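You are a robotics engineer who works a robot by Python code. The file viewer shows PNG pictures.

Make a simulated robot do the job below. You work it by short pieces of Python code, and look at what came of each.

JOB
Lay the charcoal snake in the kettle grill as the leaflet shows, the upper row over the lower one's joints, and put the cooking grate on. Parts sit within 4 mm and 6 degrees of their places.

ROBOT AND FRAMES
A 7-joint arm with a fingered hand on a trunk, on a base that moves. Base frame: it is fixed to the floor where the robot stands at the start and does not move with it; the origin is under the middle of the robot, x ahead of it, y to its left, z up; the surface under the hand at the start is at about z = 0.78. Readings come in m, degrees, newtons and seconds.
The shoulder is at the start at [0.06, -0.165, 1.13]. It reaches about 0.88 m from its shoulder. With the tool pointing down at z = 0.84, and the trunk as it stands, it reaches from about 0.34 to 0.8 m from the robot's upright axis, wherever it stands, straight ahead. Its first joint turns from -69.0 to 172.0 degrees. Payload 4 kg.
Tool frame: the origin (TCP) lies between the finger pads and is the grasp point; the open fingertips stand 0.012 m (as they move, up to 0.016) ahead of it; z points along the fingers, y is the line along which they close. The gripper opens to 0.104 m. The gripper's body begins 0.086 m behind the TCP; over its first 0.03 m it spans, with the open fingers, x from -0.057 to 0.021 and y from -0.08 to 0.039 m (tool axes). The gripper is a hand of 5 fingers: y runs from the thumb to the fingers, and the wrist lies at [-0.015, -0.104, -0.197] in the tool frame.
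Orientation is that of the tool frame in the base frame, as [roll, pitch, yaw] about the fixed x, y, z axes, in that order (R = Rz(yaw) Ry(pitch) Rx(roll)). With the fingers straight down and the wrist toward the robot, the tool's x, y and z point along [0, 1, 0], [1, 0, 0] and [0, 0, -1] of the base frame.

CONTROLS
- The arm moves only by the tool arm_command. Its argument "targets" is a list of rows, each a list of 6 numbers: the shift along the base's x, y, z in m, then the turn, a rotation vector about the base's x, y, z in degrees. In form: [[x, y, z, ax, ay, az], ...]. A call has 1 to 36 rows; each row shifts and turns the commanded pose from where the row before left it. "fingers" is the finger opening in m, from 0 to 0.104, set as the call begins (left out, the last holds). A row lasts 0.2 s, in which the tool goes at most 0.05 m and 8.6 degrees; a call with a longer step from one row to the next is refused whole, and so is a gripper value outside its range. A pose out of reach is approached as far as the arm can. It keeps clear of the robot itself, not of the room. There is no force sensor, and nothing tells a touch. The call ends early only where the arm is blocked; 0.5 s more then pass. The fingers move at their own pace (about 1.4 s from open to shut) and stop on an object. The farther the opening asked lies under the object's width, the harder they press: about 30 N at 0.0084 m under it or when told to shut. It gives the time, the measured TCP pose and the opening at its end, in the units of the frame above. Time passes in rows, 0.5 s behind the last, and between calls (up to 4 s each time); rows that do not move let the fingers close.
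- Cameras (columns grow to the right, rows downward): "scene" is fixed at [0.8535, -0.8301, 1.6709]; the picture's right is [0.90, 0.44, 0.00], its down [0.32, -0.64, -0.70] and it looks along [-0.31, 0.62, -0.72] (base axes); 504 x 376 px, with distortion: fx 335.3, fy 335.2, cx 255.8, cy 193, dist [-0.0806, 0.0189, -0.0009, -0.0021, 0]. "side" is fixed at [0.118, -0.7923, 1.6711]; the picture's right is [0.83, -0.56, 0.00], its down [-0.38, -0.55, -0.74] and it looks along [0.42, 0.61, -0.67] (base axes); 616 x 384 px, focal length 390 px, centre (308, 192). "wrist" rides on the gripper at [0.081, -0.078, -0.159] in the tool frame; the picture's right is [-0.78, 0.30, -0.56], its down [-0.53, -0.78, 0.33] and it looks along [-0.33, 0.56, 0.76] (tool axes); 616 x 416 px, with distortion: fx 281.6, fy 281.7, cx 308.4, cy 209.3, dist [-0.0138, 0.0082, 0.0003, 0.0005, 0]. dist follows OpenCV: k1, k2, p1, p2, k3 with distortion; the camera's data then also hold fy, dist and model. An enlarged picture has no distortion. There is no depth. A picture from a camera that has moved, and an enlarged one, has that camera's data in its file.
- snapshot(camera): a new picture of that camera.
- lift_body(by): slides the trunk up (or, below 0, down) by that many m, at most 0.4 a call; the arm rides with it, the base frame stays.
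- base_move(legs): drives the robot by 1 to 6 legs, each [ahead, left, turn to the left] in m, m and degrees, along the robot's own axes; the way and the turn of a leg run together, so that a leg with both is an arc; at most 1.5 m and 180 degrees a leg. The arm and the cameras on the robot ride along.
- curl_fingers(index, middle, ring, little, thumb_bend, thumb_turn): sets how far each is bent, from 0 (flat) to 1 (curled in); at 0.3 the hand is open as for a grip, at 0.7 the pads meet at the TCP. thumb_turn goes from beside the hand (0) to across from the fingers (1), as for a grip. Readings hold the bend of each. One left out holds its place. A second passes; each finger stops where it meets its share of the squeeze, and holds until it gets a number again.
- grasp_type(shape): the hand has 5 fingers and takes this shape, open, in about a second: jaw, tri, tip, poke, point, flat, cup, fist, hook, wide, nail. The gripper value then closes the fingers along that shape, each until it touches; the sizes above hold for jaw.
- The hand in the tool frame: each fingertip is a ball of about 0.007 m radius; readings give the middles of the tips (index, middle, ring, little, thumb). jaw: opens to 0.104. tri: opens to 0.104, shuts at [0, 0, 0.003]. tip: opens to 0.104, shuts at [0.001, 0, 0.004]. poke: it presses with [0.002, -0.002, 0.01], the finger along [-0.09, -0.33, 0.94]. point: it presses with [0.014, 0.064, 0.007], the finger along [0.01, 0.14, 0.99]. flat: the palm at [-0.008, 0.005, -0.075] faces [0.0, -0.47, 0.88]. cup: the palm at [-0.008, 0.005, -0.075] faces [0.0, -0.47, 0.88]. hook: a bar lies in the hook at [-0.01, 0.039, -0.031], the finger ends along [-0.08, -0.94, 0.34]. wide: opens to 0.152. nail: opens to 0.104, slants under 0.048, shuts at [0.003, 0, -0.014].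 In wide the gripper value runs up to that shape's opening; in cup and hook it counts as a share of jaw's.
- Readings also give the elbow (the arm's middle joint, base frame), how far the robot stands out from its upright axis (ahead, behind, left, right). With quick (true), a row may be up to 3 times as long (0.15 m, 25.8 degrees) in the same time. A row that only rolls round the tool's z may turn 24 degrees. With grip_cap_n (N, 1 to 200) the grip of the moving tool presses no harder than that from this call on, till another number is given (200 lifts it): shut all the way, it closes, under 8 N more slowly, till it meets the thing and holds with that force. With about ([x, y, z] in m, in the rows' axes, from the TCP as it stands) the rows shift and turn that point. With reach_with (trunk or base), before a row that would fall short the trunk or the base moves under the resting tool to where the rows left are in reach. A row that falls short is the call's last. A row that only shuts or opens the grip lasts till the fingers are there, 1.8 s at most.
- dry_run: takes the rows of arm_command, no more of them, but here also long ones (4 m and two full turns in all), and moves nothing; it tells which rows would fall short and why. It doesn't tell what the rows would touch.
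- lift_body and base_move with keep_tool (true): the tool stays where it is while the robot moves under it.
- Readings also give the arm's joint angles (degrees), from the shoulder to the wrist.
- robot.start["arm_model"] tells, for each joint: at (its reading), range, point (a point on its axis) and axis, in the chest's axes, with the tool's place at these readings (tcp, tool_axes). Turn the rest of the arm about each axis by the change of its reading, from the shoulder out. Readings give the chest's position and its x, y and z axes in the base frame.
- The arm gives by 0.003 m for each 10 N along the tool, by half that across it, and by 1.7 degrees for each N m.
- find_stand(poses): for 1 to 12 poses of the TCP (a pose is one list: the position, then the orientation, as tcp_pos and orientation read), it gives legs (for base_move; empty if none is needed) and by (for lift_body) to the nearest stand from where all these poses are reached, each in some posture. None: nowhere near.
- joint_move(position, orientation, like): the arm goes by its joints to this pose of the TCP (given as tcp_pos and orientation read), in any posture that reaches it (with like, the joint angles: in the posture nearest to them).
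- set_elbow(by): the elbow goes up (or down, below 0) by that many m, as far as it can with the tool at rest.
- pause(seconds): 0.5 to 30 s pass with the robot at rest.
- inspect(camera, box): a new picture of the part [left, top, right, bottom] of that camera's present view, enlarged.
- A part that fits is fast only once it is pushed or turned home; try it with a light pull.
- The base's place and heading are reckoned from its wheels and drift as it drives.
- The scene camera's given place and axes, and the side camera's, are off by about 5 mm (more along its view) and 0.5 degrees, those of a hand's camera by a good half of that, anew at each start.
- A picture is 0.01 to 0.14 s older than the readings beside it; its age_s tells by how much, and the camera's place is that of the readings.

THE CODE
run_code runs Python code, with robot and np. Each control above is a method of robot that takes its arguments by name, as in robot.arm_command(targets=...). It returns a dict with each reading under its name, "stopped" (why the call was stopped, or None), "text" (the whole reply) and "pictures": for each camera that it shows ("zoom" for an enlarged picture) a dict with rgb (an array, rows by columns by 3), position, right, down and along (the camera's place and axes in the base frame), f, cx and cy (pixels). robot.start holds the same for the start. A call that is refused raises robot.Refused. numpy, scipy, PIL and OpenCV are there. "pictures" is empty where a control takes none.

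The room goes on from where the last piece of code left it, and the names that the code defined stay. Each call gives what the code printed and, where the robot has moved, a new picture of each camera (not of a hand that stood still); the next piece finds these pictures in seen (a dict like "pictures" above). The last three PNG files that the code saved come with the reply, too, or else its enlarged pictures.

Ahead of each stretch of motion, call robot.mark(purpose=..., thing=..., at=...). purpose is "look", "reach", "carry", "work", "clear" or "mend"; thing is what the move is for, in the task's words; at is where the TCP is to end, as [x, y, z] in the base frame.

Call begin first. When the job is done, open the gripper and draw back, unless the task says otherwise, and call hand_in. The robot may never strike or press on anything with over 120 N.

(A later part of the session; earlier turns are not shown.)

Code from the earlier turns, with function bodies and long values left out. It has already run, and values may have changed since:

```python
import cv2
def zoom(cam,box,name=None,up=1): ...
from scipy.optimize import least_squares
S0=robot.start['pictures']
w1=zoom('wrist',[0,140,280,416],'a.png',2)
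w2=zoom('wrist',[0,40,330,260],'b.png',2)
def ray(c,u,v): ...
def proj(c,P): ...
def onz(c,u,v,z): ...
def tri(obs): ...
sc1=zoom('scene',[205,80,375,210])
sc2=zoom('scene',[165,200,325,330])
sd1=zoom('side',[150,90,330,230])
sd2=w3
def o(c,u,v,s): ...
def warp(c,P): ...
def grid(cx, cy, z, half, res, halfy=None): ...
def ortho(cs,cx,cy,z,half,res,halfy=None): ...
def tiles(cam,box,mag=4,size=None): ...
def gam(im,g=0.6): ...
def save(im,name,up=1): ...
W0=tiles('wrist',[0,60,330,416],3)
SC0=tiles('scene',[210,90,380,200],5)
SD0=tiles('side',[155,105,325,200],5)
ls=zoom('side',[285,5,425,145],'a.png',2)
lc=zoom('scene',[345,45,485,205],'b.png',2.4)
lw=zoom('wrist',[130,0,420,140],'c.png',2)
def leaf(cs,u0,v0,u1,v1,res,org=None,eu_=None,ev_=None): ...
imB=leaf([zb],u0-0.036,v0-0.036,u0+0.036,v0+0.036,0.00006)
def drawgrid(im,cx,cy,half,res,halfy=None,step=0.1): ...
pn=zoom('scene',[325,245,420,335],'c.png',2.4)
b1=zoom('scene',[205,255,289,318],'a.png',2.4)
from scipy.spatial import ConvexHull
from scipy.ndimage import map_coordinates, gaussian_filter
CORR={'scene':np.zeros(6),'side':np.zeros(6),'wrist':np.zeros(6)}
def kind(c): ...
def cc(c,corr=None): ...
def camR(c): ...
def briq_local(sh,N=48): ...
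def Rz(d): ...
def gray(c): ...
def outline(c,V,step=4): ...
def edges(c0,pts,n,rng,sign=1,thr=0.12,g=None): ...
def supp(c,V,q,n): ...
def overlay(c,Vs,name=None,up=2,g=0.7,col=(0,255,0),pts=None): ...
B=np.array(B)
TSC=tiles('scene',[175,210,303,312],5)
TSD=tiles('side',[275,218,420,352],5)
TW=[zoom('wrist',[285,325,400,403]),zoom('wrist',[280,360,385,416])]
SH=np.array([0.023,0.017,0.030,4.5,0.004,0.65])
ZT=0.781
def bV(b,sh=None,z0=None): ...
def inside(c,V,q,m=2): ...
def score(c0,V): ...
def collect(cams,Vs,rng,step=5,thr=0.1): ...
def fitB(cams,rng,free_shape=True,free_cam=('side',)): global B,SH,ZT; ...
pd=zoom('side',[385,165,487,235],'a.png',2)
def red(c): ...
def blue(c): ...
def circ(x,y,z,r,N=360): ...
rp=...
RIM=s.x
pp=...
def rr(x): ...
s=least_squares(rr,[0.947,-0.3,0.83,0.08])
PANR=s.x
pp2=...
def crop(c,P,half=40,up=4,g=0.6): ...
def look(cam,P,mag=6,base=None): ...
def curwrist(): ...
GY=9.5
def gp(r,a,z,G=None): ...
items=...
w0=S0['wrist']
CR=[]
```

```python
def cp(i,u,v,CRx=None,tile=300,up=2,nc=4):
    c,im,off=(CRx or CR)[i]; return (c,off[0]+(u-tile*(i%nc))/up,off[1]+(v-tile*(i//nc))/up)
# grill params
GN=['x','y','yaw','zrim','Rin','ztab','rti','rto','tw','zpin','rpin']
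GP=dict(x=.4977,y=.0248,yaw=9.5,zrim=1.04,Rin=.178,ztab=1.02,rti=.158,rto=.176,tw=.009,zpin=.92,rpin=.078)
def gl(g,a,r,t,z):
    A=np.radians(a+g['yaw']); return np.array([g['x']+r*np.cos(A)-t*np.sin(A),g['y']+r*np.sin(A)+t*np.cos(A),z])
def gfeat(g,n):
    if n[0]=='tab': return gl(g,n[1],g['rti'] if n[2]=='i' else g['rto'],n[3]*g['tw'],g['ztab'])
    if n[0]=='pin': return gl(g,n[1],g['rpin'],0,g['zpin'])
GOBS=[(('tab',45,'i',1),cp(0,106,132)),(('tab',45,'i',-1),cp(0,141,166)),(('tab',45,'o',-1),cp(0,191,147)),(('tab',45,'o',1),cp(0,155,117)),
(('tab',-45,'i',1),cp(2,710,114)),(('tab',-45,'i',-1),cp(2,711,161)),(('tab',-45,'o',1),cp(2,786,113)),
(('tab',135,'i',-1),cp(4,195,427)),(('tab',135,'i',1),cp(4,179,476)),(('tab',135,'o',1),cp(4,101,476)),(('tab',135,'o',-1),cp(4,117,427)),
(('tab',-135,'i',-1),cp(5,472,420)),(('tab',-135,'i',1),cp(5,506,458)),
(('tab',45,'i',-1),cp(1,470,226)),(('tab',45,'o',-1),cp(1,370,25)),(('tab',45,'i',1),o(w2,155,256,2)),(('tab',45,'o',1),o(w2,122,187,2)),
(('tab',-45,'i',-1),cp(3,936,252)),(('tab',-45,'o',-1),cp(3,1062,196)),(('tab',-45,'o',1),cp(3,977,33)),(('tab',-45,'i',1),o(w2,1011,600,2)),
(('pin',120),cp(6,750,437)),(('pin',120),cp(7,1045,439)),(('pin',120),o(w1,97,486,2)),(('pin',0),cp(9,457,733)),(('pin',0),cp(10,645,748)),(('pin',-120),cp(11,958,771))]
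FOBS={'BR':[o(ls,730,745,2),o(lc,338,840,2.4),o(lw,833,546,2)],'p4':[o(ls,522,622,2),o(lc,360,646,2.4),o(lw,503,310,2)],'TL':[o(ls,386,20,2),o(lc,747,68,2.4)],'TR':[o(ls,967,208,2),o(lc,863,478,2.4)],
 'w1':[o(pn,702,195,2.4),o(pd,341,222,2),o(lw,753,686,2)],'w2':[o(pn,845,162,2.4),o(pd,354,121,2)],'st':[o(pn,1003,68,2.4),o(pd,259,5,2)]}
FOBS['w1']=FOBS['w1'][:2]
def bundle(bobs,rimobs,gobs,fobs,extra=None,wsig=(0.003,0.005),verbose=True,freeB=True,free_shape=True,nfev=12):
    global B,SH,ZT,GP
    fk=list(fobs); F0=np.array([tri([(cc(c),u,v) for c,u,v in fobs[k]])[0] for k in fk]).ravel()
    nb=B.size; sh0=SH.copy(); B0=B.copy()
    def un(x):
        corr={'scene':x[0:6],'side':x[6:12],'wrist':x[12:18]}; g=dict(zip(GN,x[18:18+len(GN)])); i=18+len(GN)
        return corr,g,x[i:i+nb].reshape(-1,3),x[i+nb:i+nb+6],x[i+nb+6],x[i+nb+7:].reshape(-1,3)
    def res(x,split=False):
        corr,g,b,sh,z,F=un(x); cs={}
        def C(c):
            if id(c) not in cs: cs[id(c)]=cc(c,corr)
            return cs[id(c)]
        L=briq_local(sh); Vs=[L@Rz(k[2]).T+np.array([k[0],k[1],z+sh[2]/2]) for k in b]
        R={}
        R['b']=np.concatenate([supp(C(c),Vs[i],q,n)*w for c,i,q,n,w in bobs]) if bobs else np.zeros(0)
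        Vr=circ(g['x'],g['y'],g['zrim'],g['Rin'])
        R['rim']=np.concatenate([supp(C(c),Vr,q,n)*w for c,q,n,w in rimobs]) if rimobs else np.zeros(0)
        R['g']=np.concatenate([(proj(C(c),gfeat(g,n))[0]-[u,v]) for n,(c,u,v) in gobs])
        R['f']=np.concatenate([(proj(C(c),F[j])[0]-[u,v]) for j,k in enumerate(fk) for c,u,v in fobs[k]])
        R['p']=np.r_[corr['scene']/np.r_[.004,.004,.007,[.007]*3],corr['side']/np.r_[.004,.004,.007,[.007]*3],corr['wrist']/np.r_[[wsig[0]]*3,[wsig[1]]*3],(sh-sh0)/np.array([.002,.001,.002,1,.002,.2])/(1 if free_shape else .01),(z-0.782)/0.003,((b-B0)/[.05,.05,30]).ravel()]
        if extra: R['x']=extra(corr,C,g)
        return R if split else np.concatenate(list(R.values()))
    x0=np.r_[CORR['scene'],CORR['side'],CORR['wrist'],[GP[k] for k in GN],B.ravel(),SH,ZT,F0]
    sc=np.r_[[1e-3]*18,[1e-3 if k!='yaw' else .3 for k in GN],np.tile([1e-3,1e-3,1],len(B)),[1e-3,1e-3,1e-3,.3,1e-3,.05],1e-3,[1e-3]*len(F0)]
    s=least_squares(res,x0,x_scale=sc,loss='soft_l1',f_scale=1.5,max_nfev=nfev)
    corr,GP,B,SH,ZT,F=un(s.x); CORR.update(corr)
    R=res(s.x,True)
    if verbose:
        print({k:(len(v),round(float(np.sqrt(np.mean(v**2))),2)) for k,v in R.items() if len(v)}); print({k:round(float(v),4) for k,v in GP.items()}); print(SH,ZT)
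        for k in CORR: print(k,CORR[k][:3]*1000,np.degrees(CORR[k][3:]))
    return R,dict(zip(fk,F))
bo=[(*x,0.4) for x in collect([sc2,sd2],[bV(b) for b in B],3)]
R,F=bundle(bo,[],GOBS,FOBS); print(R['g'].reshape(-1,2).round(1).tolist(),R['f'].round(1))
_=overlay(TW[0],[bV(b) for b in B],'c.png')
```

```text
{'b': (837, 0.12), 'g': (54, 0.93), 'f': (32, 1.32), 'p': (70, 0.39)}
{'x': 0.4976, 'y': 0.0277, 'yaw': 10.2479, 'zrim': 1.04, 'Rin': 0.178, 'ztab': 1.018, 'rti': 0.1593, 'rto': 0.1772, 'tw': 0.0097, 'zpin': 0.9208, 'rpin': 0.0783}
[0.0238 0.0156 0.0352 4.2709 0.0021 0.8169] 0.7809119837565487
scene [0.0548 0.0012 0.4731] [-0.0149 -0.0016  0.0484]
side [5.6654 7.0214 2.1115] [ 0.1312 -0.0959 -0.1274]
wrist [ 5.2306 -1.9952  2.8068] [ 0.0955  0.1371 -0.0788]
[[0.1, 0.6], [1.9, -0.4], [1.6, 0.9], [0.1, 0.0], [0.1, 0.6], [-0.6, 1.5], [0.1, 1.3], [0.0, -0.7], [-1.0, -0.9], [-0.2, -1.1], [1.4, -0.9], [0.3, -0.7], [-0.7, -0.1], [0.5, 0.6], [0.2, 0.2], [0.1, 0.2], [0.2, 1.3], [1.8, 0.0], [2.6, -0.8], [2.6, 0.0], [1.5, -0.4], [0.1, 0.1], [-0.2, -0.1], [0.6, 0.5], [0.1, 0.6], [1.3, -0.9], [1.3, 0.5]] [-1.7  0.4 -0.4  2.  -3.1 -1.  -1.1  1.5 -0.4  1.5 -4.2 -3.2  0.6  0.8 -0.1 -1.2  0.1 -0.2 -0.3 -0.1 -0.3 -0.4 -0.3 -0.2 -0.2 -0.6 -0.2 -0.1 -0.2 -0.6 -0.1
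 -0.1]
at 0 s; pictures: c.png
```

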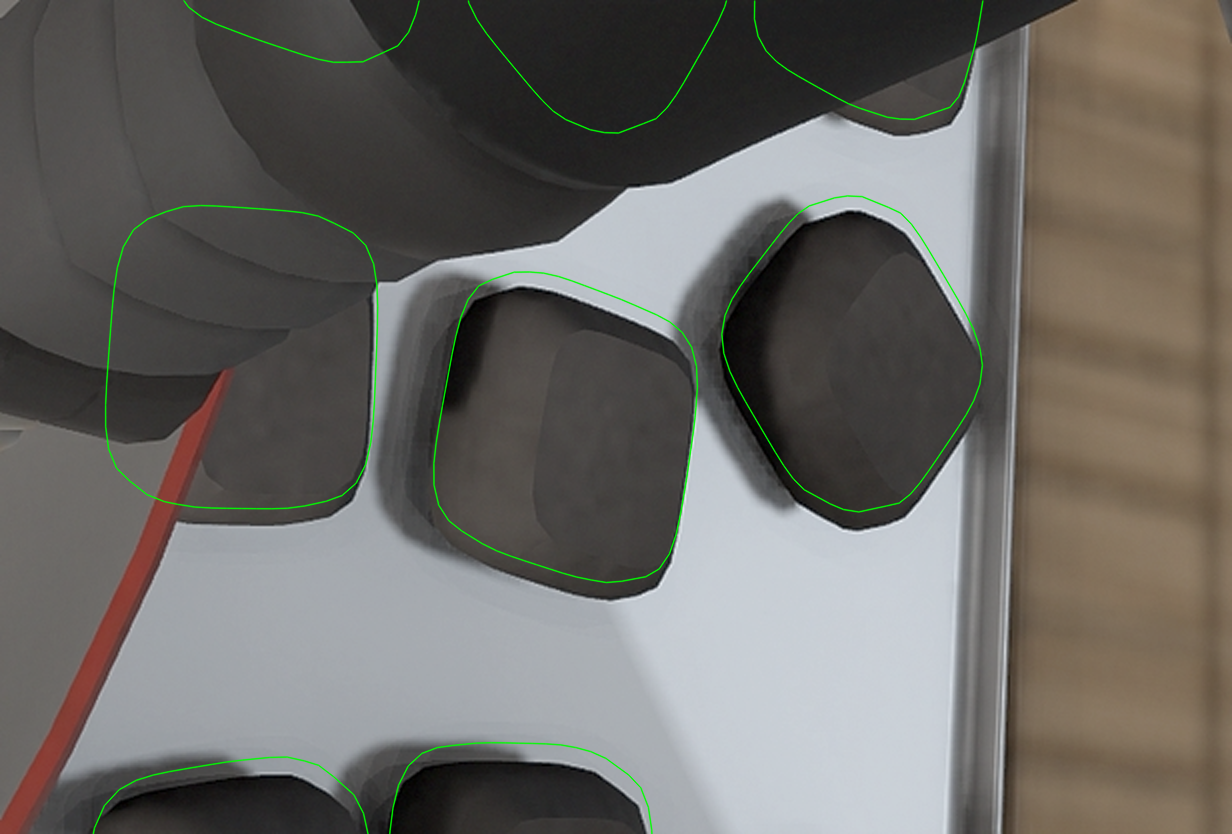

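```python
def gn(res,x0,sc,it=6,fs=1.5,ret_cov=False):
    x=np.array(x0,float); sc=np.array(sc,float)
    for k in range(it):
        r=res(x); J=np.stack([(res(x+np.eye(len(x))[i]*sc[i]*0.02)-r)/0.02 for i in range(len(x))],1)
        dx=np.zeros(len(x))
        for m in range(5):
            w=1/np.sqrt(1+((r+J@dx)/fs)**2) if k>0 or m>0 else np.ones(len(r))
            H=J.T@(J*w[:,None])+1e-6*np.eye(len(x)); dx=-np.linalg.solve(H,J.T@(w*r))
        x=x+dx*sc
        if np.abs(dx).max()<0.02: break
    class S: pass
    s=S(); s.x=x; s.fun=res(x); s.sd=np.sqrt(np.diag(np.linalg.inv(H)))*sc; return s
def least_squares2(res,x0,x_scale,loss=None,f_scale=1.5,max_nfev=6): return gn(res,x0,x_scale,min(max_nfev,6),f_scale)
_ls=least_squares; least_squares=least_squares2
def rimcollect(cams,rng=6):
    out=[]; V=circ(GP['x'],GP['y'],GP['zrim'],GP['Rin'])
    for c0 in cams:
        p,n=outline(cc(c0),V,12); q,nn=edges(c0,p,n,rng,1,0.5,red(c0))
        if len(q)>4: out.append((c0,q,nn,0.4))
    return out
ro=rimcollect(W0,12)+rimcollect(SC0,8)+rimcollect(SD0,8)
bw=[(*x,0.3) for x in collect(TW[:1],[bV(b) for b in B],12,8,0.5) if x[1] in (9,13)]+[(*x,0.3) for x in collect(TW[1:],[bV(b) for b in B],12,8,0.5) if x[1] in (4,8,9)]
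print([(x[1],len(x[2])) for x in bw])
R,F=bundle(bo+bw,ro,GOBS,FOBS); print(R['g'].reshape(-1,2).round(1).tolist(),R['f'].round(1))
ro=rimcollect(W0,4)+rimcollect(SC0,3)+rimcollect(SD0,3)
bw=[(*x,0.3) for x in collect(TW[:1],[bV(b) for b in B],5,8,0.5) if x[1] in (9,13)]+[(*x,0.3) for x in collect(TW[1:],[bV(b) for b in B],5,8,0.5) if x[1] in (4,8,9)]
R,F=bundle(bo+bw,ro,GOBS,FOBS)
_=overlay(TW[0],[bV(b) for b in B]+[bV(b)[-48:] for b in B],'c.png')
_=overlay(sc1,[circ(GP['x'],GP['y'],GP['zrim'],GP['Rin'])],'a.png')
```

```text
[(9, 50), (13, 50), (4, 23), (8, 38), (9, 51)]
{'b': (1049, 0.14), 'rim': (520, 0.25), 'g': (54, 0.6), 'f': (32, 0.42), 'p': (70, 0.25)}
{'x': 0.4953, 'y': 0.0326, 'yaw': 10.2918, 'zrim': 1.0392, 'Rin': 0.1803, 'ztab': 1.0191, 'rti': 0.1594, 'rto': 0.1774, 'tw': 0.0097, 'zpin': 0.9224, 'rpin': 0.0782}
[0.0239 0.0158 0.035  4.1181 0.0019 0.8221] 0.7811005711852752
scene [-0.1353 -0.2236  2.0517] [ 0.2126 -0.0194  0.2352]
side [-0.5841  2.8176  2.1869] [ 0.0101 -0.0278  0.0395]
wrist [ 1.9145 -1.6297 -1.2266] [ 0.3539  0.1128 -0.0257]
[[-0.9, 0.8], [1.0, -0.4], [0.6, 0.8], [-0.9, 0.1], [0.2, -1.0], [-0.4, -0.0], [0.2, -0.4], [-0.2, -0.0], [-1.2, -0.2], [-0.4, -0.3], [1.0, -0.1], [0.6, 0.3], [-0.3, 0.7], [0.1, 0.8], [0.0, 0.7], [0.0, 0.1], [0.2, 1.4], [0.1, -0.4], [0.9, -1.1], [0.9, -0.2], [0.9, -0.5], [-0.0, 0.8], [0.1, -1.1], [0.2, 0.3], [0.0, -0.2], [-0.1, -0.1], [-0.6, 0.8]] [-0.3 -1.5 -0.   0.9 -0.1  0.4  0.   0.1 -0.9  0.8  0.1 -0.6  0.1  0.6  0.1 -0.6  0.1  0.2  0.1 -0.2 -0.   0.  -0.  -0.   0.1 -0.1  0.1  0.1 -0.   0.  -0.
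 -0. ]
{'b': (1052, 0.12), 'rim': (548, 0.27), 'g': (54, 0.6), 'f': (32, 0.41), 'p': (70, 0.24)}
{'x': 0.4949, 'y': 0.0328, 'yaw': 10.3032, 'zrim': 1.0393, 'Rin': 0.1802, 'ztab': 1.0192, 'rti': 0.1594, 'rto': 0.1774, 'tw': 0.0097, 'zpin': 0.9225, 'rpin': 0.0782}
[0.0238 0.0158 0.0353 4.2675 0.0026 0.8091] 0.7809899183799115
scene [-0.1107  0.1227  2.6628] [ 0.2474 -0.0331  0.2251]
side [-0.7126  2.1099  2.2807] [-0.0221 -0.0478  0.0379]
wrist [ 1.8164 -1.4479 -1.5024] [ 0.3555  0.0833 -0.0416]
at 0 s; pictures: c.png, a.png
```

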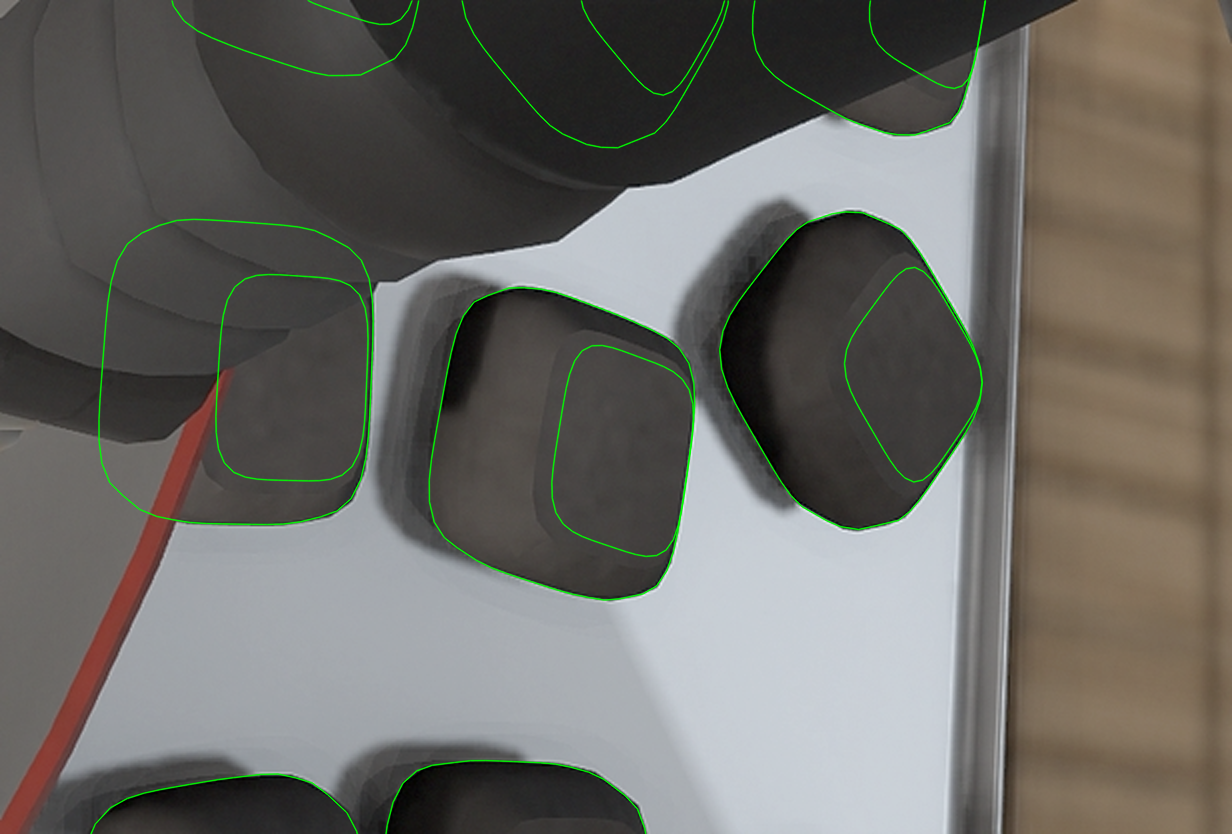

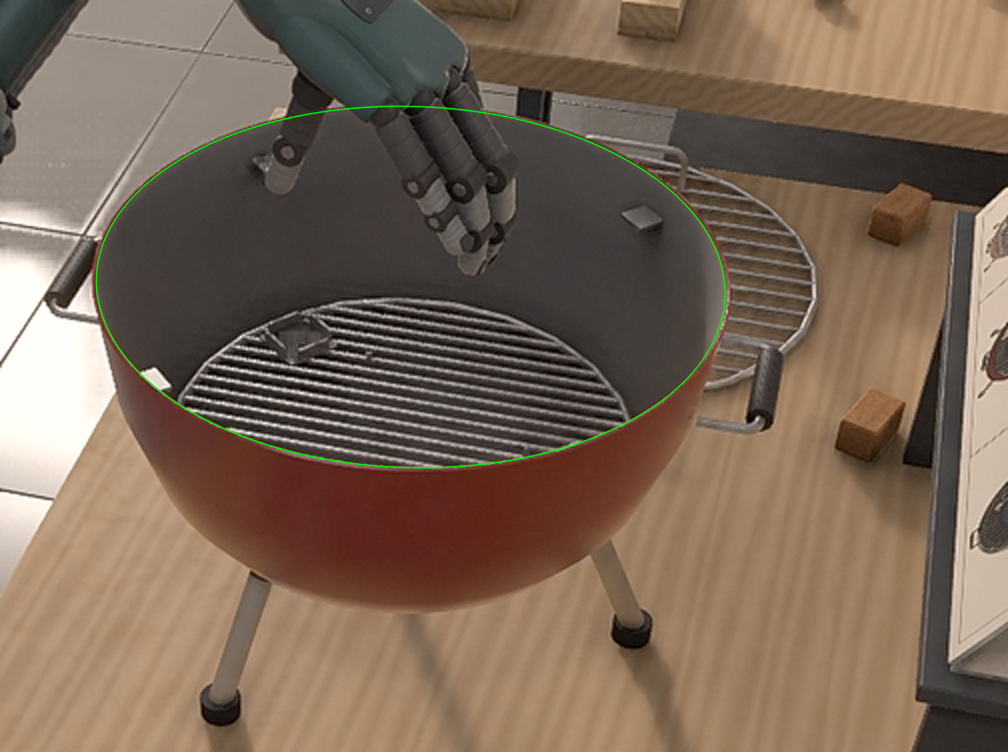

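```python
def fitshape():
    global SH,B
    obs=collect(TSC+TSD,[bV(b) for b in B],3,6)+[x[:4] for x in bw]
    tob=[]
    for c0 in TSC+TSD:
        k=cc(c0)
        for i,b in enumerate(B):
            p,n=outline(k,bV(b)[-48:],5); q,nn=edges(c0,p,n,5,0,0.06)
            if len(q)==0: continue
            ok=inside(k,bV(b),q,-8)
            if ok.sum()>4: tob.append((c0,i,q[ok],nn[ok]))
    cs={id(c):cc(c) for c in TSC+TSD+TW}
    def res(x):
        sh=x[:6]; zz=x[6]; b=B+np.r_[x[7:9],0]; L=briq_local(sh); Vs=[L@Rz(k[2]).T+np.array([k[0],k[1],zz+sh[2]/2]) for k in b]
        return np.concatenate([supp(cs[id(c)],Vs[i],q,n) for c,i,q,n in obs]+[supp(cs[id(c)],Vs[i][-48:],q,n) for c,i,q,n in tob])
    s=gn(res,np.r_[SH,ZT,0,0],[1e-3,1e-3,1e-3,.3,1e-3,.05,1e-3,1e-3,1e-3],6,0.5); print(s.x,np.median(np.abs(s.fun)),len(tob)); return s.x
SH=np.array([.0238,.018,.032,4.2,.002,.7]); ZT=0.7827
x=fitshape(); SH=x[:6]; ZT=x[6]
x=fitshape(); SH=x[:6]; ZT=x[6]
_=overlay(b1,[bV(b) for b in B]+[bV(b)[-48:] for b in B],'c.png')
def gortho(cs,z,half=0.19,res=0.0004,cen=(0,0)):
    n=int(round(2*half/res)); X=cen[0]+half-(np.arange(n)+.5)*res; Y=cen[1]+half-(np.arange(n)+.5)*res
    P=np.zeros((n,n,3));P[...,0]=X[:,None];P[...,1]=Y[None,:]
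    P=P@Rz(GP['yaw']).T+[GP['x'],GP['y'],z]; out=np.zeros(P.shape,np.uint8)
    for c in sorted(cs,key=lambda c:c['f']):
        im,m=warp(cc(c),P); out[m]=im[m]
    return out
for z in [0.908,0.910,0.912,0.914,0.916]:
    out=[]
    for cs,(x0,x1) in [(W0,(0.0,0.04)),(SC0,(-0.04,0.0)),(SD0,(-0.04,-0.01))]:
        im=gortho(cs,z,0.15,0.0003).astype(float).mean(2); Y=0.15-(np.arange(1000)+.5)*.0003
        r0,r1=int((0.15-x1)/.0003),int((0.15-x0)/.0003); pr=im[r0:r1].mean(0); m=(Y>0.05)&(Y<0.115); pr=pr[m]-gaussian_filter(pr[m],20)
        ps=np.arange(0.0105,0.013,0.00002); A=[np.sum(pr*np.hanning(m.sum())*np.exp(-2j*np.pi*(Y[m]-0.08)/p)) for p in ps]; j=np.argmax(np.abs(A))
        out+= [ps[j],0.08-np.angle(A[j])/2/np.pi*ps[j]]
    print(z,np.array(out)*1000)
save(gam(gortho(W0,0.912,0.16,0.0003)),'a.png'); save(gam(gortho(SC0,0.912,0.16,0.0003)),'b.png')
```

```text
[ 0.0236  0.018   0.0301  4.2707  0.0044  0.7855  0.7837 -0.0001 -0.    ] 0.20204620542369867 84
[ 0.0236  0.018   0.03    4.2991  0.0044  0.7916  0.7837 -0.0001 -0.    ] 0.19651873424430732 84
0.908 [12.04   84.544  12.02   79.827  12.02   77.8563]
0.91 [11.98   84.1116 11.98   77.2237 11.98   75.7001]
0.912 [11.92   83.6789 11.94   74.632  11.94   85.482 ]
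0.914 [11.86   83.2468 11.92   83.9332 11.9    83.2815]
0.916 [11.8    82.8142 11.88   81.2964 11.88   81.0823]
at 0 s; pictures: c.png, a.png, b.png
```

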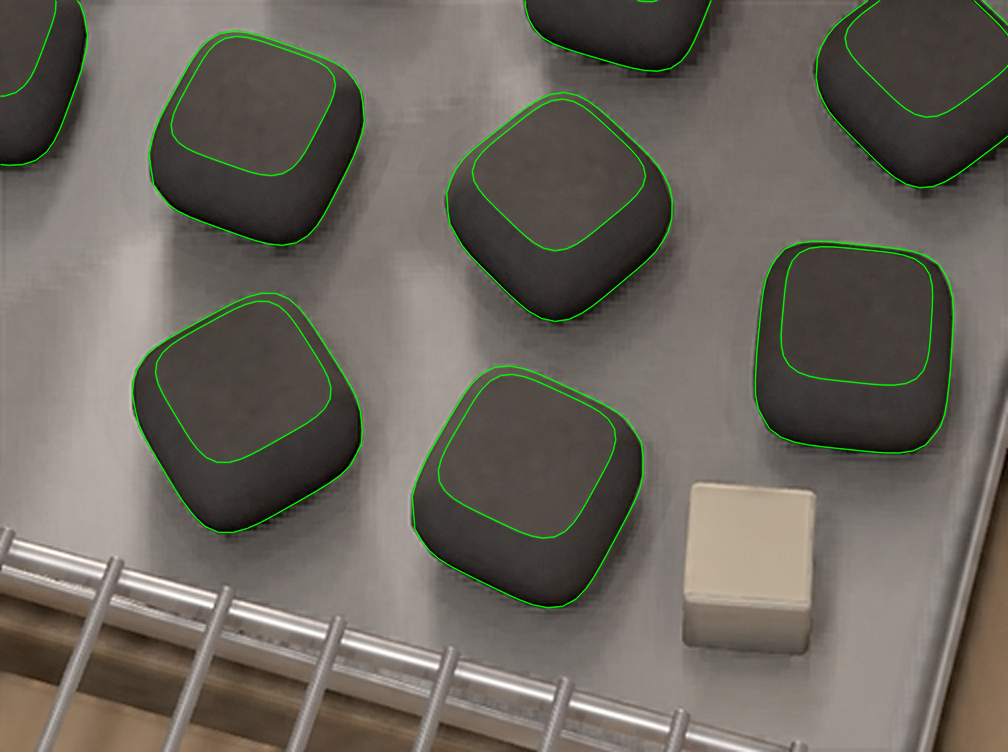

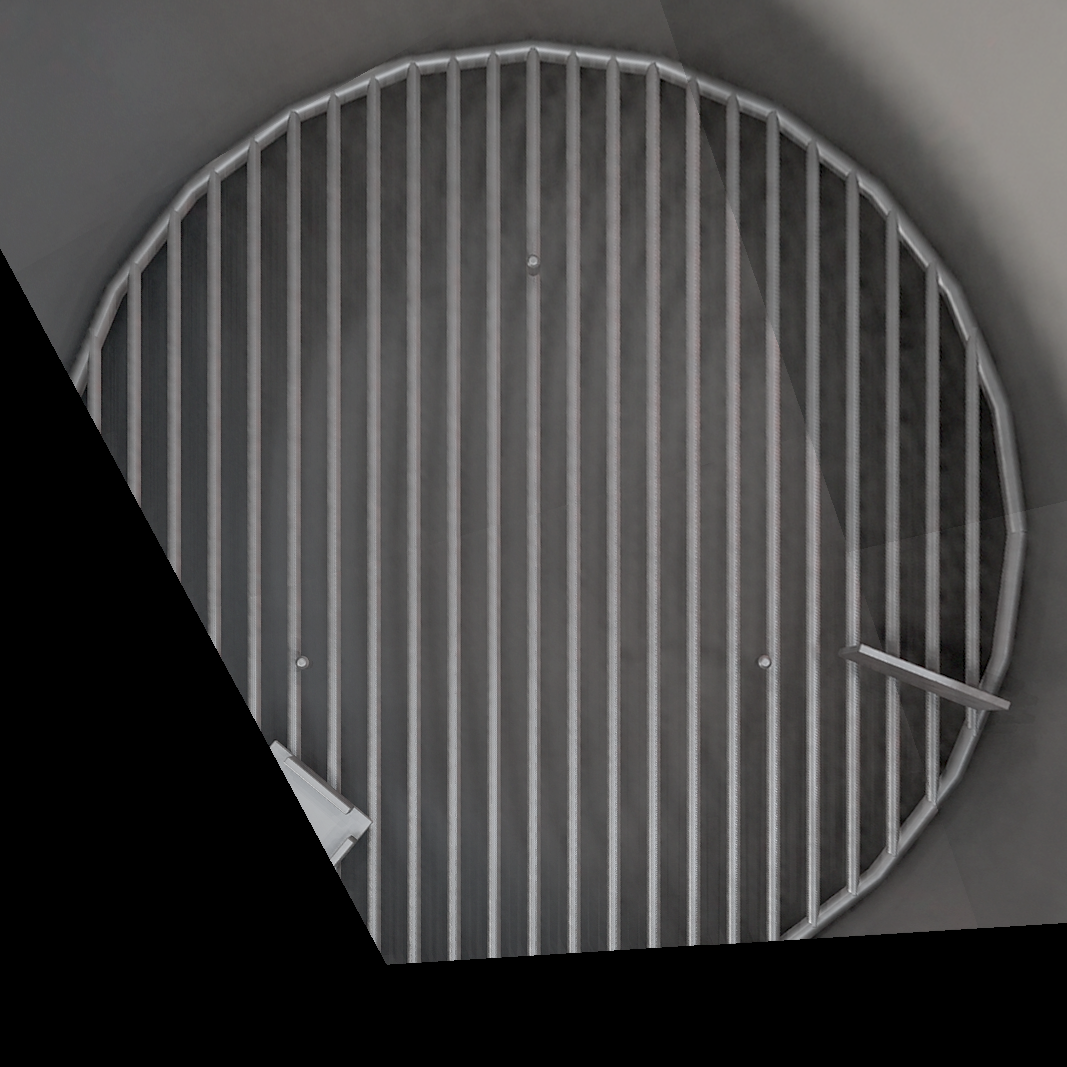

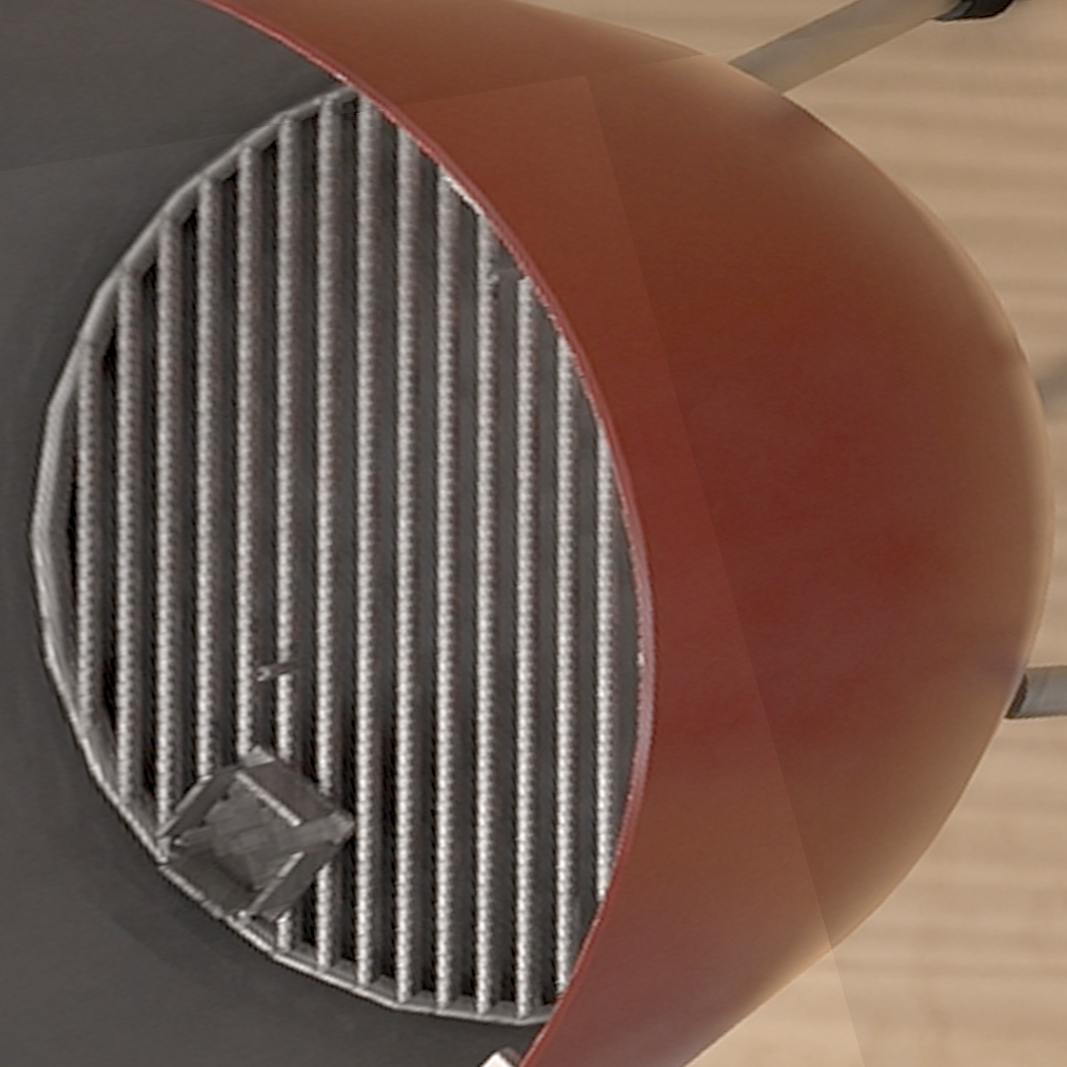

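```python
ZG=0.916
# frame of the FROM ABOVE cell for a homography check
wide=zoom('wrist',[250,10,385,135])
Lc={'rgb':imB}
g=gaussian_filter(imB.astype(float).mean(2),1.5)
t=np.radians(np.array([a for a in range(0,360,3) if not (72<a<108 or 252<a<288)])); n=np.c_[np.cos(t),np.sin(t)]
q,nn=edges(Lc,np.array([600,602.])+480*n,n,10,1,1,g)
def ell(x):
    d=(q-x[:2])@np.array([[x[2],x[4]],[x[4],x[3]]]); return (np.linalg.norm(d,axis=1)-1)*480
s=gn(ell,[600,602,1/480,1/480,0],[1,1,1e-5,1e-5,1e-5]); E=s.x; print(E[:2],1/E[2:4],E[4]*480,np.std(s.fun))
M=np.array([[E[2],E[4]],[E[4],E[3]]])
# normalised picture: 1000 px = outer diameter
def norm_img(im,rot):
    u=(np.arange(1300)+.5-650)/500; U,V=np.meshgrid(u,u); c,s_=np.cos(rot),np.sin(rot)
    P=np.stack([c*U-s_*V,s_*U+c*V],-1)@np.linalg.inv(M)+E[:2]
    return cv2.remap(im,(P[...,0]-.5).astype('f4'),(P[...,1]-.5).astype('f4'),cv2.INTER_CUBIC)
N0=norm_img(imB,0); gg=N0.astype(float).mean(2)
def ctr(row0,row1,c0,c1):
    p=gg[row0:row1,c0:c1].mean(0); p=np.clip(np.median(gg[row0:row1,c0-15:c0])-p-20,0,None); return c0+np.sum(p*(np.arange(len(p))+.5))/p.sum()
print(ctr(105,140,520,570),ctr(105,140,740,785),ctr(1160,1190,515,565),ctr(1160,1190,735,780))
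a=(ctr(105,140,520,570)+ctr(105,140,740,785))/2; b=(ctr(1160,1190,515,565)+ctr(1160,1190,735,780))/2; rot=np.arctan2(a-b,1053); print(a,b,np.degrees(rot))
N1=norm_img(imB,rot); NC={'rgb':N1}
gg=N1.astype(float).mean(2)
pr=gg[600:700,440:860].mean(0); 
from scipy.signal import find_peaks
print('cook bars',find_peaks(-gaussian_filter(pr,3),prominence=8)[0]+440.5-650)
pr=gg[900:980,520:830].mean(0); print('coal bars',find_peaks(gaussian_filter(pr,2),prominence=5)[0]+520.5-650)
im=gam(N1,.6); save(np.ascontiguousarray(im[200:1050,200:1100]),'a.png',1.5)
```

```text
[600.4506 603.8028] [481.7052 481.0313] 0.0011973482392978417 0.5318796122619688
543.9539352441454 759.7085070082956 538.4925914329008 754.2869076934347
651.8312211262205 646.3897495631677 0.29607842331569073
cook bars [-180.5 -118.5  -60.5   -1.5   57.5  116.5]
coal bars [-108.5  -81.5  -46.5  -16.5   14.5   44.5   79.5  106.5  145.5]
at 0 s; pictures: a.png
```

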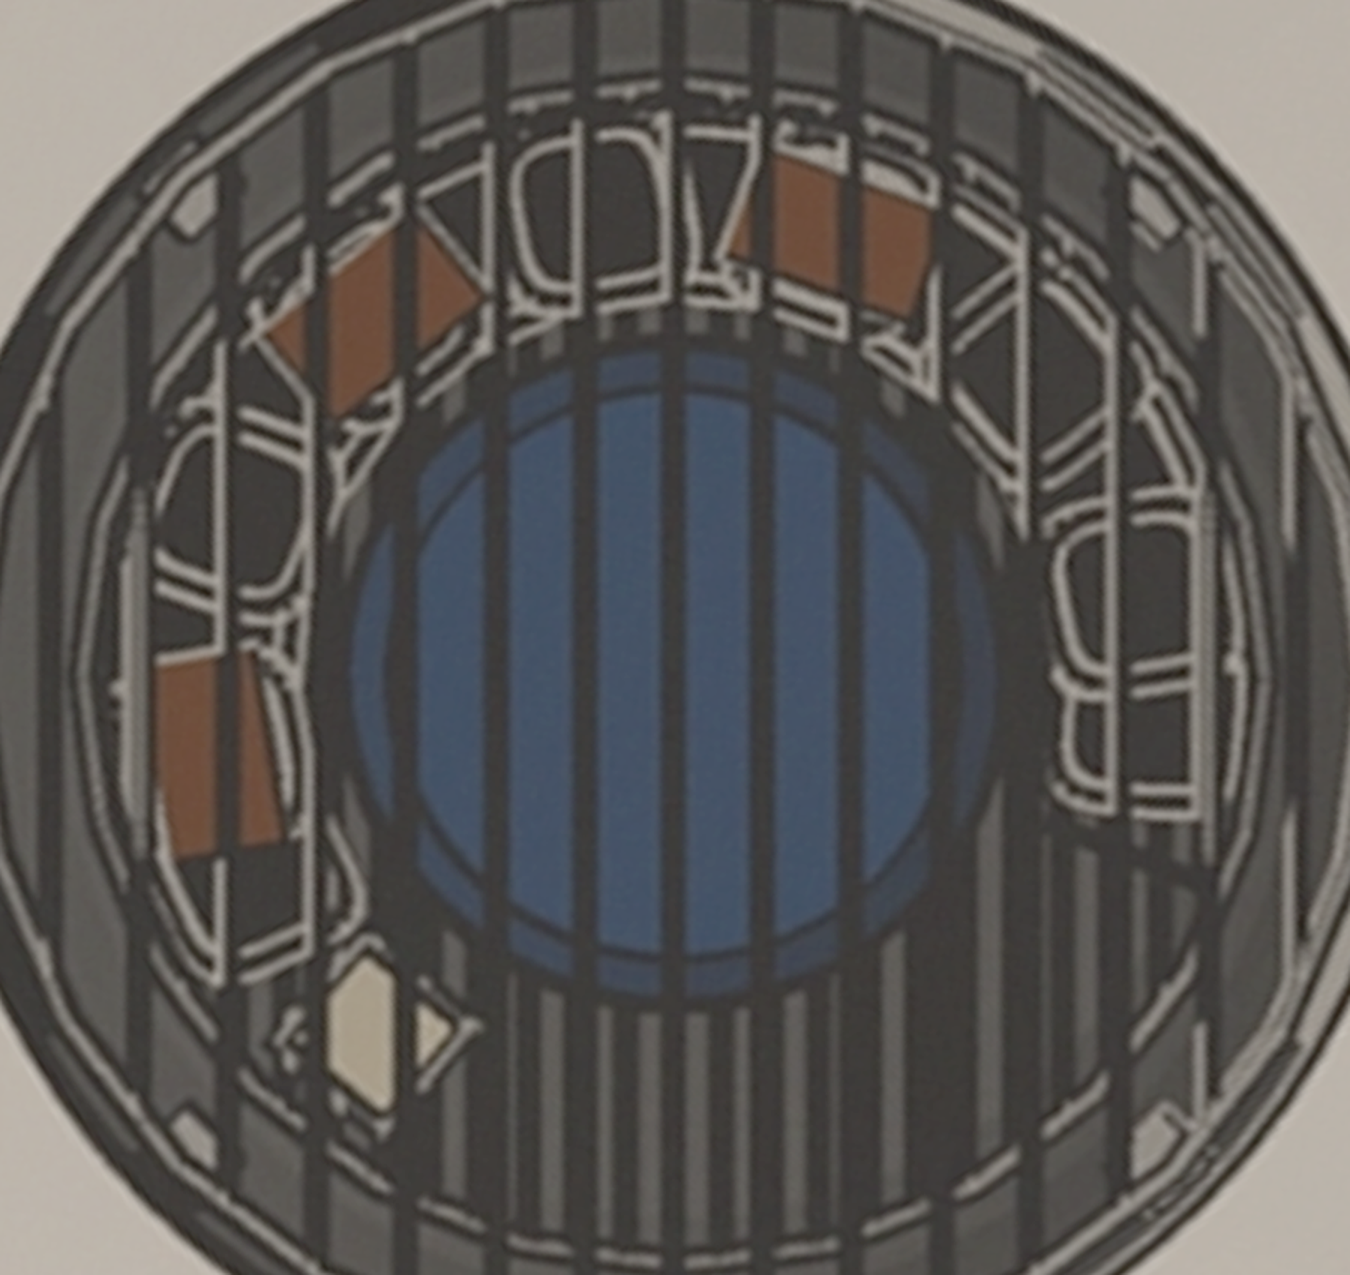

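```python
KS=0.000369; C0=np.array([649.0,650.0])
def l2p(X): return np.c_[C0[0]-X[:,1]/KS,C0[1]-X[:,0]/KS]
def rect(r,a,L,Wd,da=0):
    P=np.array([[Wd/2,L/2,0],[Wd/2,-L/2,0],[-Wd/2,-L/2,0],[-Wd/2,L/2,0]])@Rz(da).T+[r,0,0]; return P@Rz(a).T
rd=gaussian_filter(N1[...,0].astype(float)-N1[...,2],1.2)
bars=np.arange(-7,8)*59.2+649
ws=[]
for a0 in (100.3,39.7,-21):
    x=np.array([0.114,a0,0.048,0.027,0])
    for it in range(3):
        P=l2p(rect(*x)); Q=[];Nn=[]
        for i in range(4):
            A,Bb=P[i],P[(i+1)%4]; d=(Bb-A)/np.linalg.norm(Bb-A); n=np.array([d[1],-d[0]]); n*=np.sign(n@(A-P.mean(0)))
            pts=A+np.linspace(.1,.9,25)[:,None]*(Bb-A); ok=np.abs(pts[:,0:1]-bars).min(1)>13
            if a0>90: ok&=pts[:,0]>312
            q,nn=edges(NC,pts[ok],np.tile(n,(ok.sum(),1)),8,-1,2.5,rd); Q.append(q);Nn.append(nn)
        Q=np.vstack(Q);Nn=np.vstack(Nn)
        s=gn(lambda y:np.r_[(l2p(rect(*y))@Nn.T).max(0)-np.sum(Q*Nn,1),(y[2]-.047)/.002,(y[3]-.026)/.002],x,[1e-3,1,1e-3,1e-3,1]); x=s.x
    print(x,np.std(s.fun),len(Q)); ws.append(x)
def drawlay(R0,A0,DA,name):
    im=cv2.resize(gam(N1,.6),None,fx=1.5,fy=1.5,interpolation=cv2.INTER_CUBIC)
    def pl(X,col): cv2.polylines(im,[np.round((l2p(X)*1.5-.5)*16).astype(np.int32)],True,col,1,cv2.LINE_AA,4)
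    L=briq_local(SH)
    for i in range(8):
        pl((L[96:144]+[R0,0,0])@Rz(A0-DA*i).T,(0,255,0))
    for i in range(7):
        pl((L[96:144]+[R0,0,0])@Rz(A0-DA*(i+.5)).T,(255,0,255)); pl((L[-48:]+[R0,0,0])@Rz(A0-DA*(i+.5)).T,(255,0,255))
    for w in ws: pl(rect(*w),(255,255,0))
    pl(circ(0,0,0,0.0823),(0,255,255)); pl(circ(0,0,0,0.1447,24),(0,255,255))
    save(np.ascontiguousarray(im[300:1500,350:1600]),name)
DA=(ws[0][1]-ws[2][1])/4; A0=np.mean([w[1] for w in ws])+2.5*DA; R0=np.mean([w[0] for w in ws]); print(R0,A0,DA)
drawlay(R0,A0,DA,'a.png')
```

```text
[ 0.1164 99.5272  0.0478  0.0256  7.9863] 1.9079807362187642 45
[ 0.1157 39.6031  0.044   0.0274  5.0337] 1.7537937646253283 46
[  0.1158 -19.8532   0.0483   0.0254   1.5163] 0.70421695140917 36
0.1159488634202039 114.37175206169563 29.84509160046003
at 0 s; pictures: a.png
```

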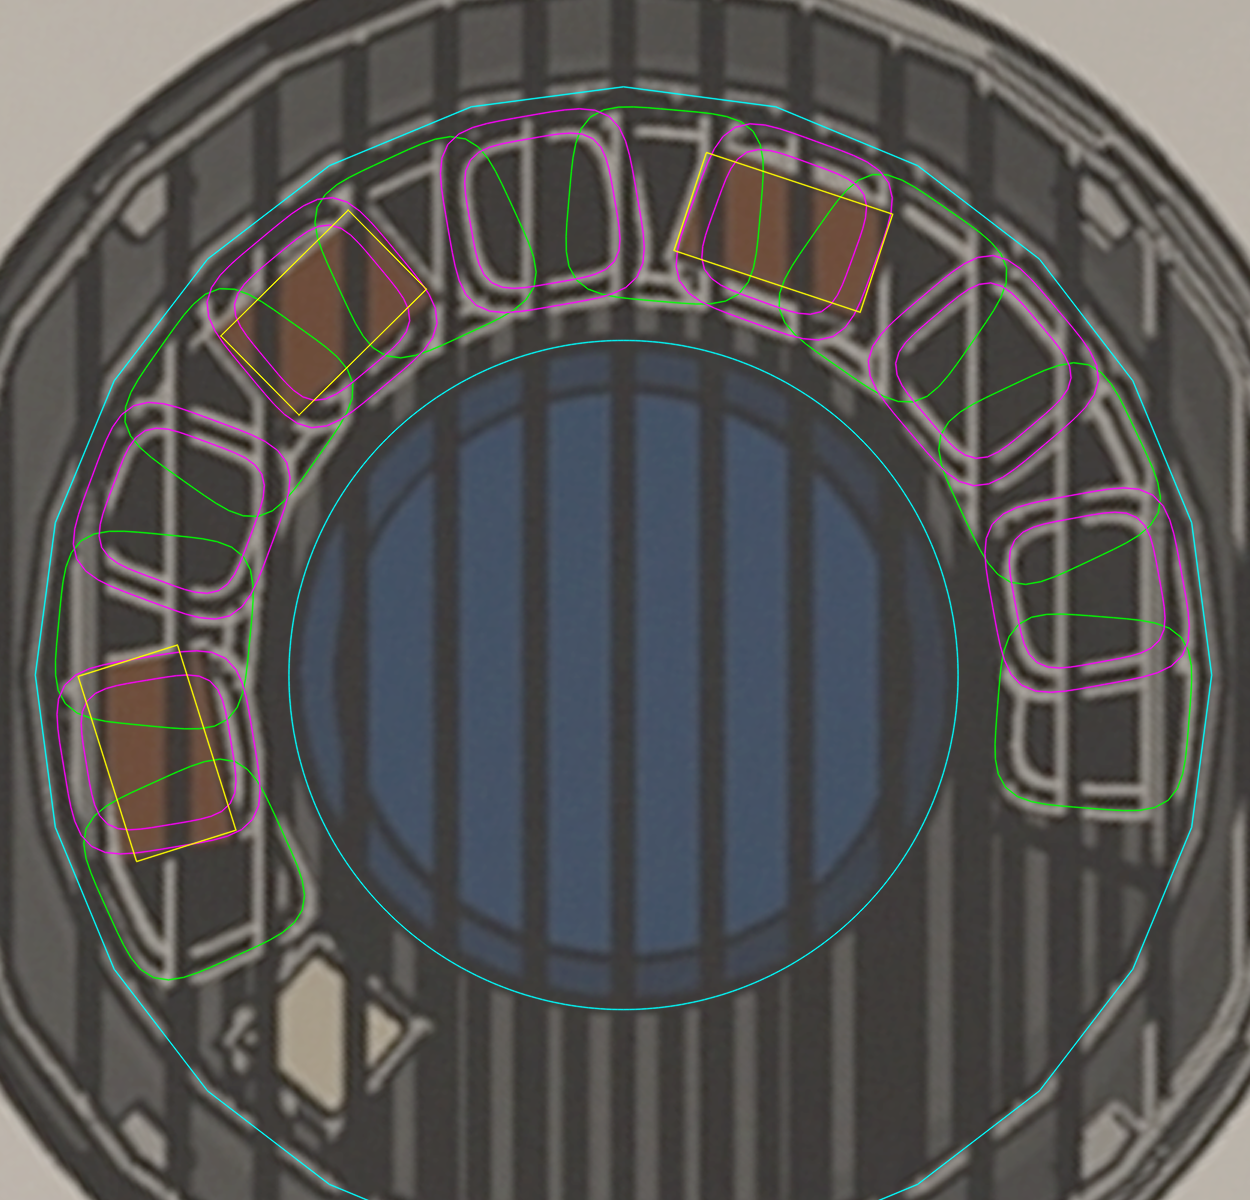

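```python
from scipy.optimize import minimize
from matplotlib.path import Path
gL=gaussian_filter(N1.astype(float)[...,2],2.0)
def sq(a,e=4.3,N=200):
    t=np.arange(N)*2*np.pi/N; r=(np.abs(np.cos(t))**e+np.abs(np.sin(t))**e)**(-1/e); return np.c_[a*r*np.cos(t),a*r*np.sin(t),0*t]
def pts_for(r,a,w): return (sq(w)+[r,0,0])@Rz(a).T
def vis(P,occ):
    uv=l2p(P); ok=(np.abs(uv[:,0:1]-bars).min(1)>14)&(np.abs(uv[:,0]-649)<340)
    for O in occ: ok&=~Path(O[:,:2]).contains_points(P[:,:2])
    return ok
r0,a0,da=0.115,115,30
U=[pts_for(r0,a0-da*(i+.5),.026) for i in range(7)]; Wd=[rect(r0,a0-da*(i+.5),.054,.034) for i in (0,2,4)]
def one(a,occ,ws_=(.018,.0236)):
    ms=[vis(pts_for(r0,a,w),occ) for w in ws_]
    def sc_(x):
        t=0
        for w,m in zip(ws_,ms):
            uv=l2p(pts_for(x[0]/1000,x[1],w+x[2]/1000)[m]); t+=np.sum(map_coordinates(gL,[uv[:,1]-.5,uv[:,0]-.5],order=1))
        return -t/sum(m.sum() for m in ms)
    best=min([(sc_([r,aa,0]),r,aa) for r in np.arange(112,118.1,.5) for aa in np.arange(a-1.5,a+1.6,.25)])
    s=minimize(sc_,[best[1],best[2],0.0],method='Nelder-Mead',options=dict(initial_simplex=np.array([best[1],best[2],0])+np.r_[[[0,0,0]],np.eye(3)*.3])); return s.x,s.fun,sum(m.sum() for m in ms)
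for i in (1,3,5,6): print('U',i+1,one(a0-da*(i+.5),Wd))
for i in (0,7): print('L',i+1,one(a0-da*i,Wd+U))
items=[]
for i in range(7):
    for w in (.018,.0236): items.append((i+.5,w,vis(pts_for(r0,a0-da*(i+.5),w),Wd)))
for i in range(8):
    for w in (.018,.0236): items.append((i,w,vis(pts_for(r0,a0-da*i,w),Wd+U)))
def sc_(x):
    t=0;n=0
    for k,w,m in items:
        uv=l2p(pts_for(x[0]/1000,x[1]-x[2]*(k-3.5),w+x[3]/1000)[m])+x[4:6]; t+=np.sum(map_coordinates(gL,[uv[:,1]-.5,uv[:,0]-.5],order=1)); n+=m.sum()
    return -t/n
x0=np.array([115,10,30,0,0,0.]); s=minimize(sc_,x0,method='Nelder-Mead',options=dict(initial_simplex=x0+np.r_[[[0]*6],np.diag([.5,.3,.1,.3,1,1])],maxiter=3000)); print(s.x,s.fun,sc_(x0))
ws=[]; drawlay(s.x[0]/1000,s.x[1]+3.5*s.x[2],s.x[2],'a.png')
```

```text
Traceback (most recent call last):
  File "code24", line 2, in <module>
    from matplotlib.path import Path
ModuleNotFoundError: No module named 'matplotlib'
at 0 s; pictures: none, as the robot has not moved
```

```python
from scipy.optimize import minimize
gL=gaussian_filter(N1.astype(float)[...,2],2.0)
def sq(a,e=4.3,N=200):
    t=np.arange(N)*2*np.pi/N; r=(np.abs(np.cos(t))**e+np.abs(np.sin(t))**e)**(-1/e); return np.c_[a*r*np.cos(t),a*r*np.sin(t),0*t]
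def pts_for(r,a,w): return (sq(w)+[r,0,0])@Rz(a).T
def vis(P,occ):
    uv=l2p(P); ok=(np.abs(uv[:,0:1]-bars).min(1)>14)&(np.abs(uv[:,0]-649)<340)
    for O in occ:
        h=ConvexHull(O[:,:2]); ok&=(P[:,:2]@h.equations[:,:2].T+h.equations[:,2]).max(1)>0
    return ok
r0,a0,da=0.115,115,30
U=[pts_for(r0,a0-da*(i+.5),.026) for i in range(7)]; Wd=[rect(r0,a0-da*(i+.5),.054,.034) for i in (0,2,4)]
def one(a,occ,ws_=(.018,.0236)):
    ms=[vis(pts_for(r0,a,w),occ) for w in ws_]
    def sc_(x):
        t=0
        for w,m in zip(ws_,ms):
            uv=l2p(pts_for(x[0]/1000,x[1],w+x[2]/1000)[m]); t+=np.sum(map_coordinates(gL,[uv[:,1]-.5,uv[:,0]-.5],order=1))
        return -t/sum(m.sum() for m in ms)
    best=min([(sc_([r,aa,0]),r,aa) for r in np.arange(112,118.1,.5) for aa in np.arange(a-1.5,a+1.6,.25)])
    s=minimize(sc_,[best[1],best[2],0.0],method='Nelder-Mead',options=dict(initial_simplex=np.array([best[1],best[2],0])+np.r_[[[0,0,0]],np.eye(3)*.3])); return s.x,s.fun,sum(m.sum() for m in ms)
for i in (1,3,5,6): print('U',i+1,one(a0-da*(i+.5),Wd))
for i in (0,7): print('L',i+1,one(a0-da*i,Wd+U))
items=[]
for i in range(7):
    for w in (.018,.0236): items.append((i+.5,w,vis(pts_for(r0,a0-da*(i+.5),w),Wd)))
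for i in range(8):
    for w in (.018,.0236): items.append((i,w,vis(pts_for(r0,a0-da*i,w),Wd+U)))
def sc_(x):
    t=0;n=0
    for k,w,m in items:
        uv=l2p(pts_for(x[0]/1000,x[1]-x[2]*(k-3.5),w+x[3]/1000)[m])+x[4:6]; t+=np.sum(map_coordinates(gL,[uv[:,1]-.5,uv[:,0]-.5],order=1)); n+=m.sum()
    return -t/n
x0=np.array([115,10,30,0,0,0.]); s=minimize(sc_,x0,method='Nelder-Mead',options=dict(initial_simplex=x0+np.r_[[[0]*6],np.diag([.5,.3,.1,.3,1,1])],maxiter=3000)); print(s.x,s.fun,sc_(x0))
ws=[]; drawlay(s.x[0]/1000,s.x[1]+3.5*s.x[2],s.x[2],'a.png')
```

```text
U 2 (array([115.2128,  69.6389,   0.0032]), np.float64(-77.99882202145007), np.int64(168))
U 4 (array([115.6154,   9.8934,  -0.1109]), np.float64(-69.9557577259428), np.int64(158))
U 6 (array([115.5787, -50.3126,  -0.0359]), np.float64(-72.03106720994823), np.int64(202))
U 7 (array([115.9272, -80.1376,   0.0547]), np.float64(-79.4034096560971), np.int64(167))
L 1 (array([115.0707, 115.0727,  -0.2314]), np.float64(-72.12105097473226), np.int64(126))
L 8 (array([117.0841, -94.367 ,   1.241 ]), np.float64(-80.37731374221234), np.int64(85))
[115.4419   9.8411  29.989   -0.0871   0.7964  -0.1662] -71.4898865043694 -67.93104615471518
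at 0 s; pictures: a.png
```

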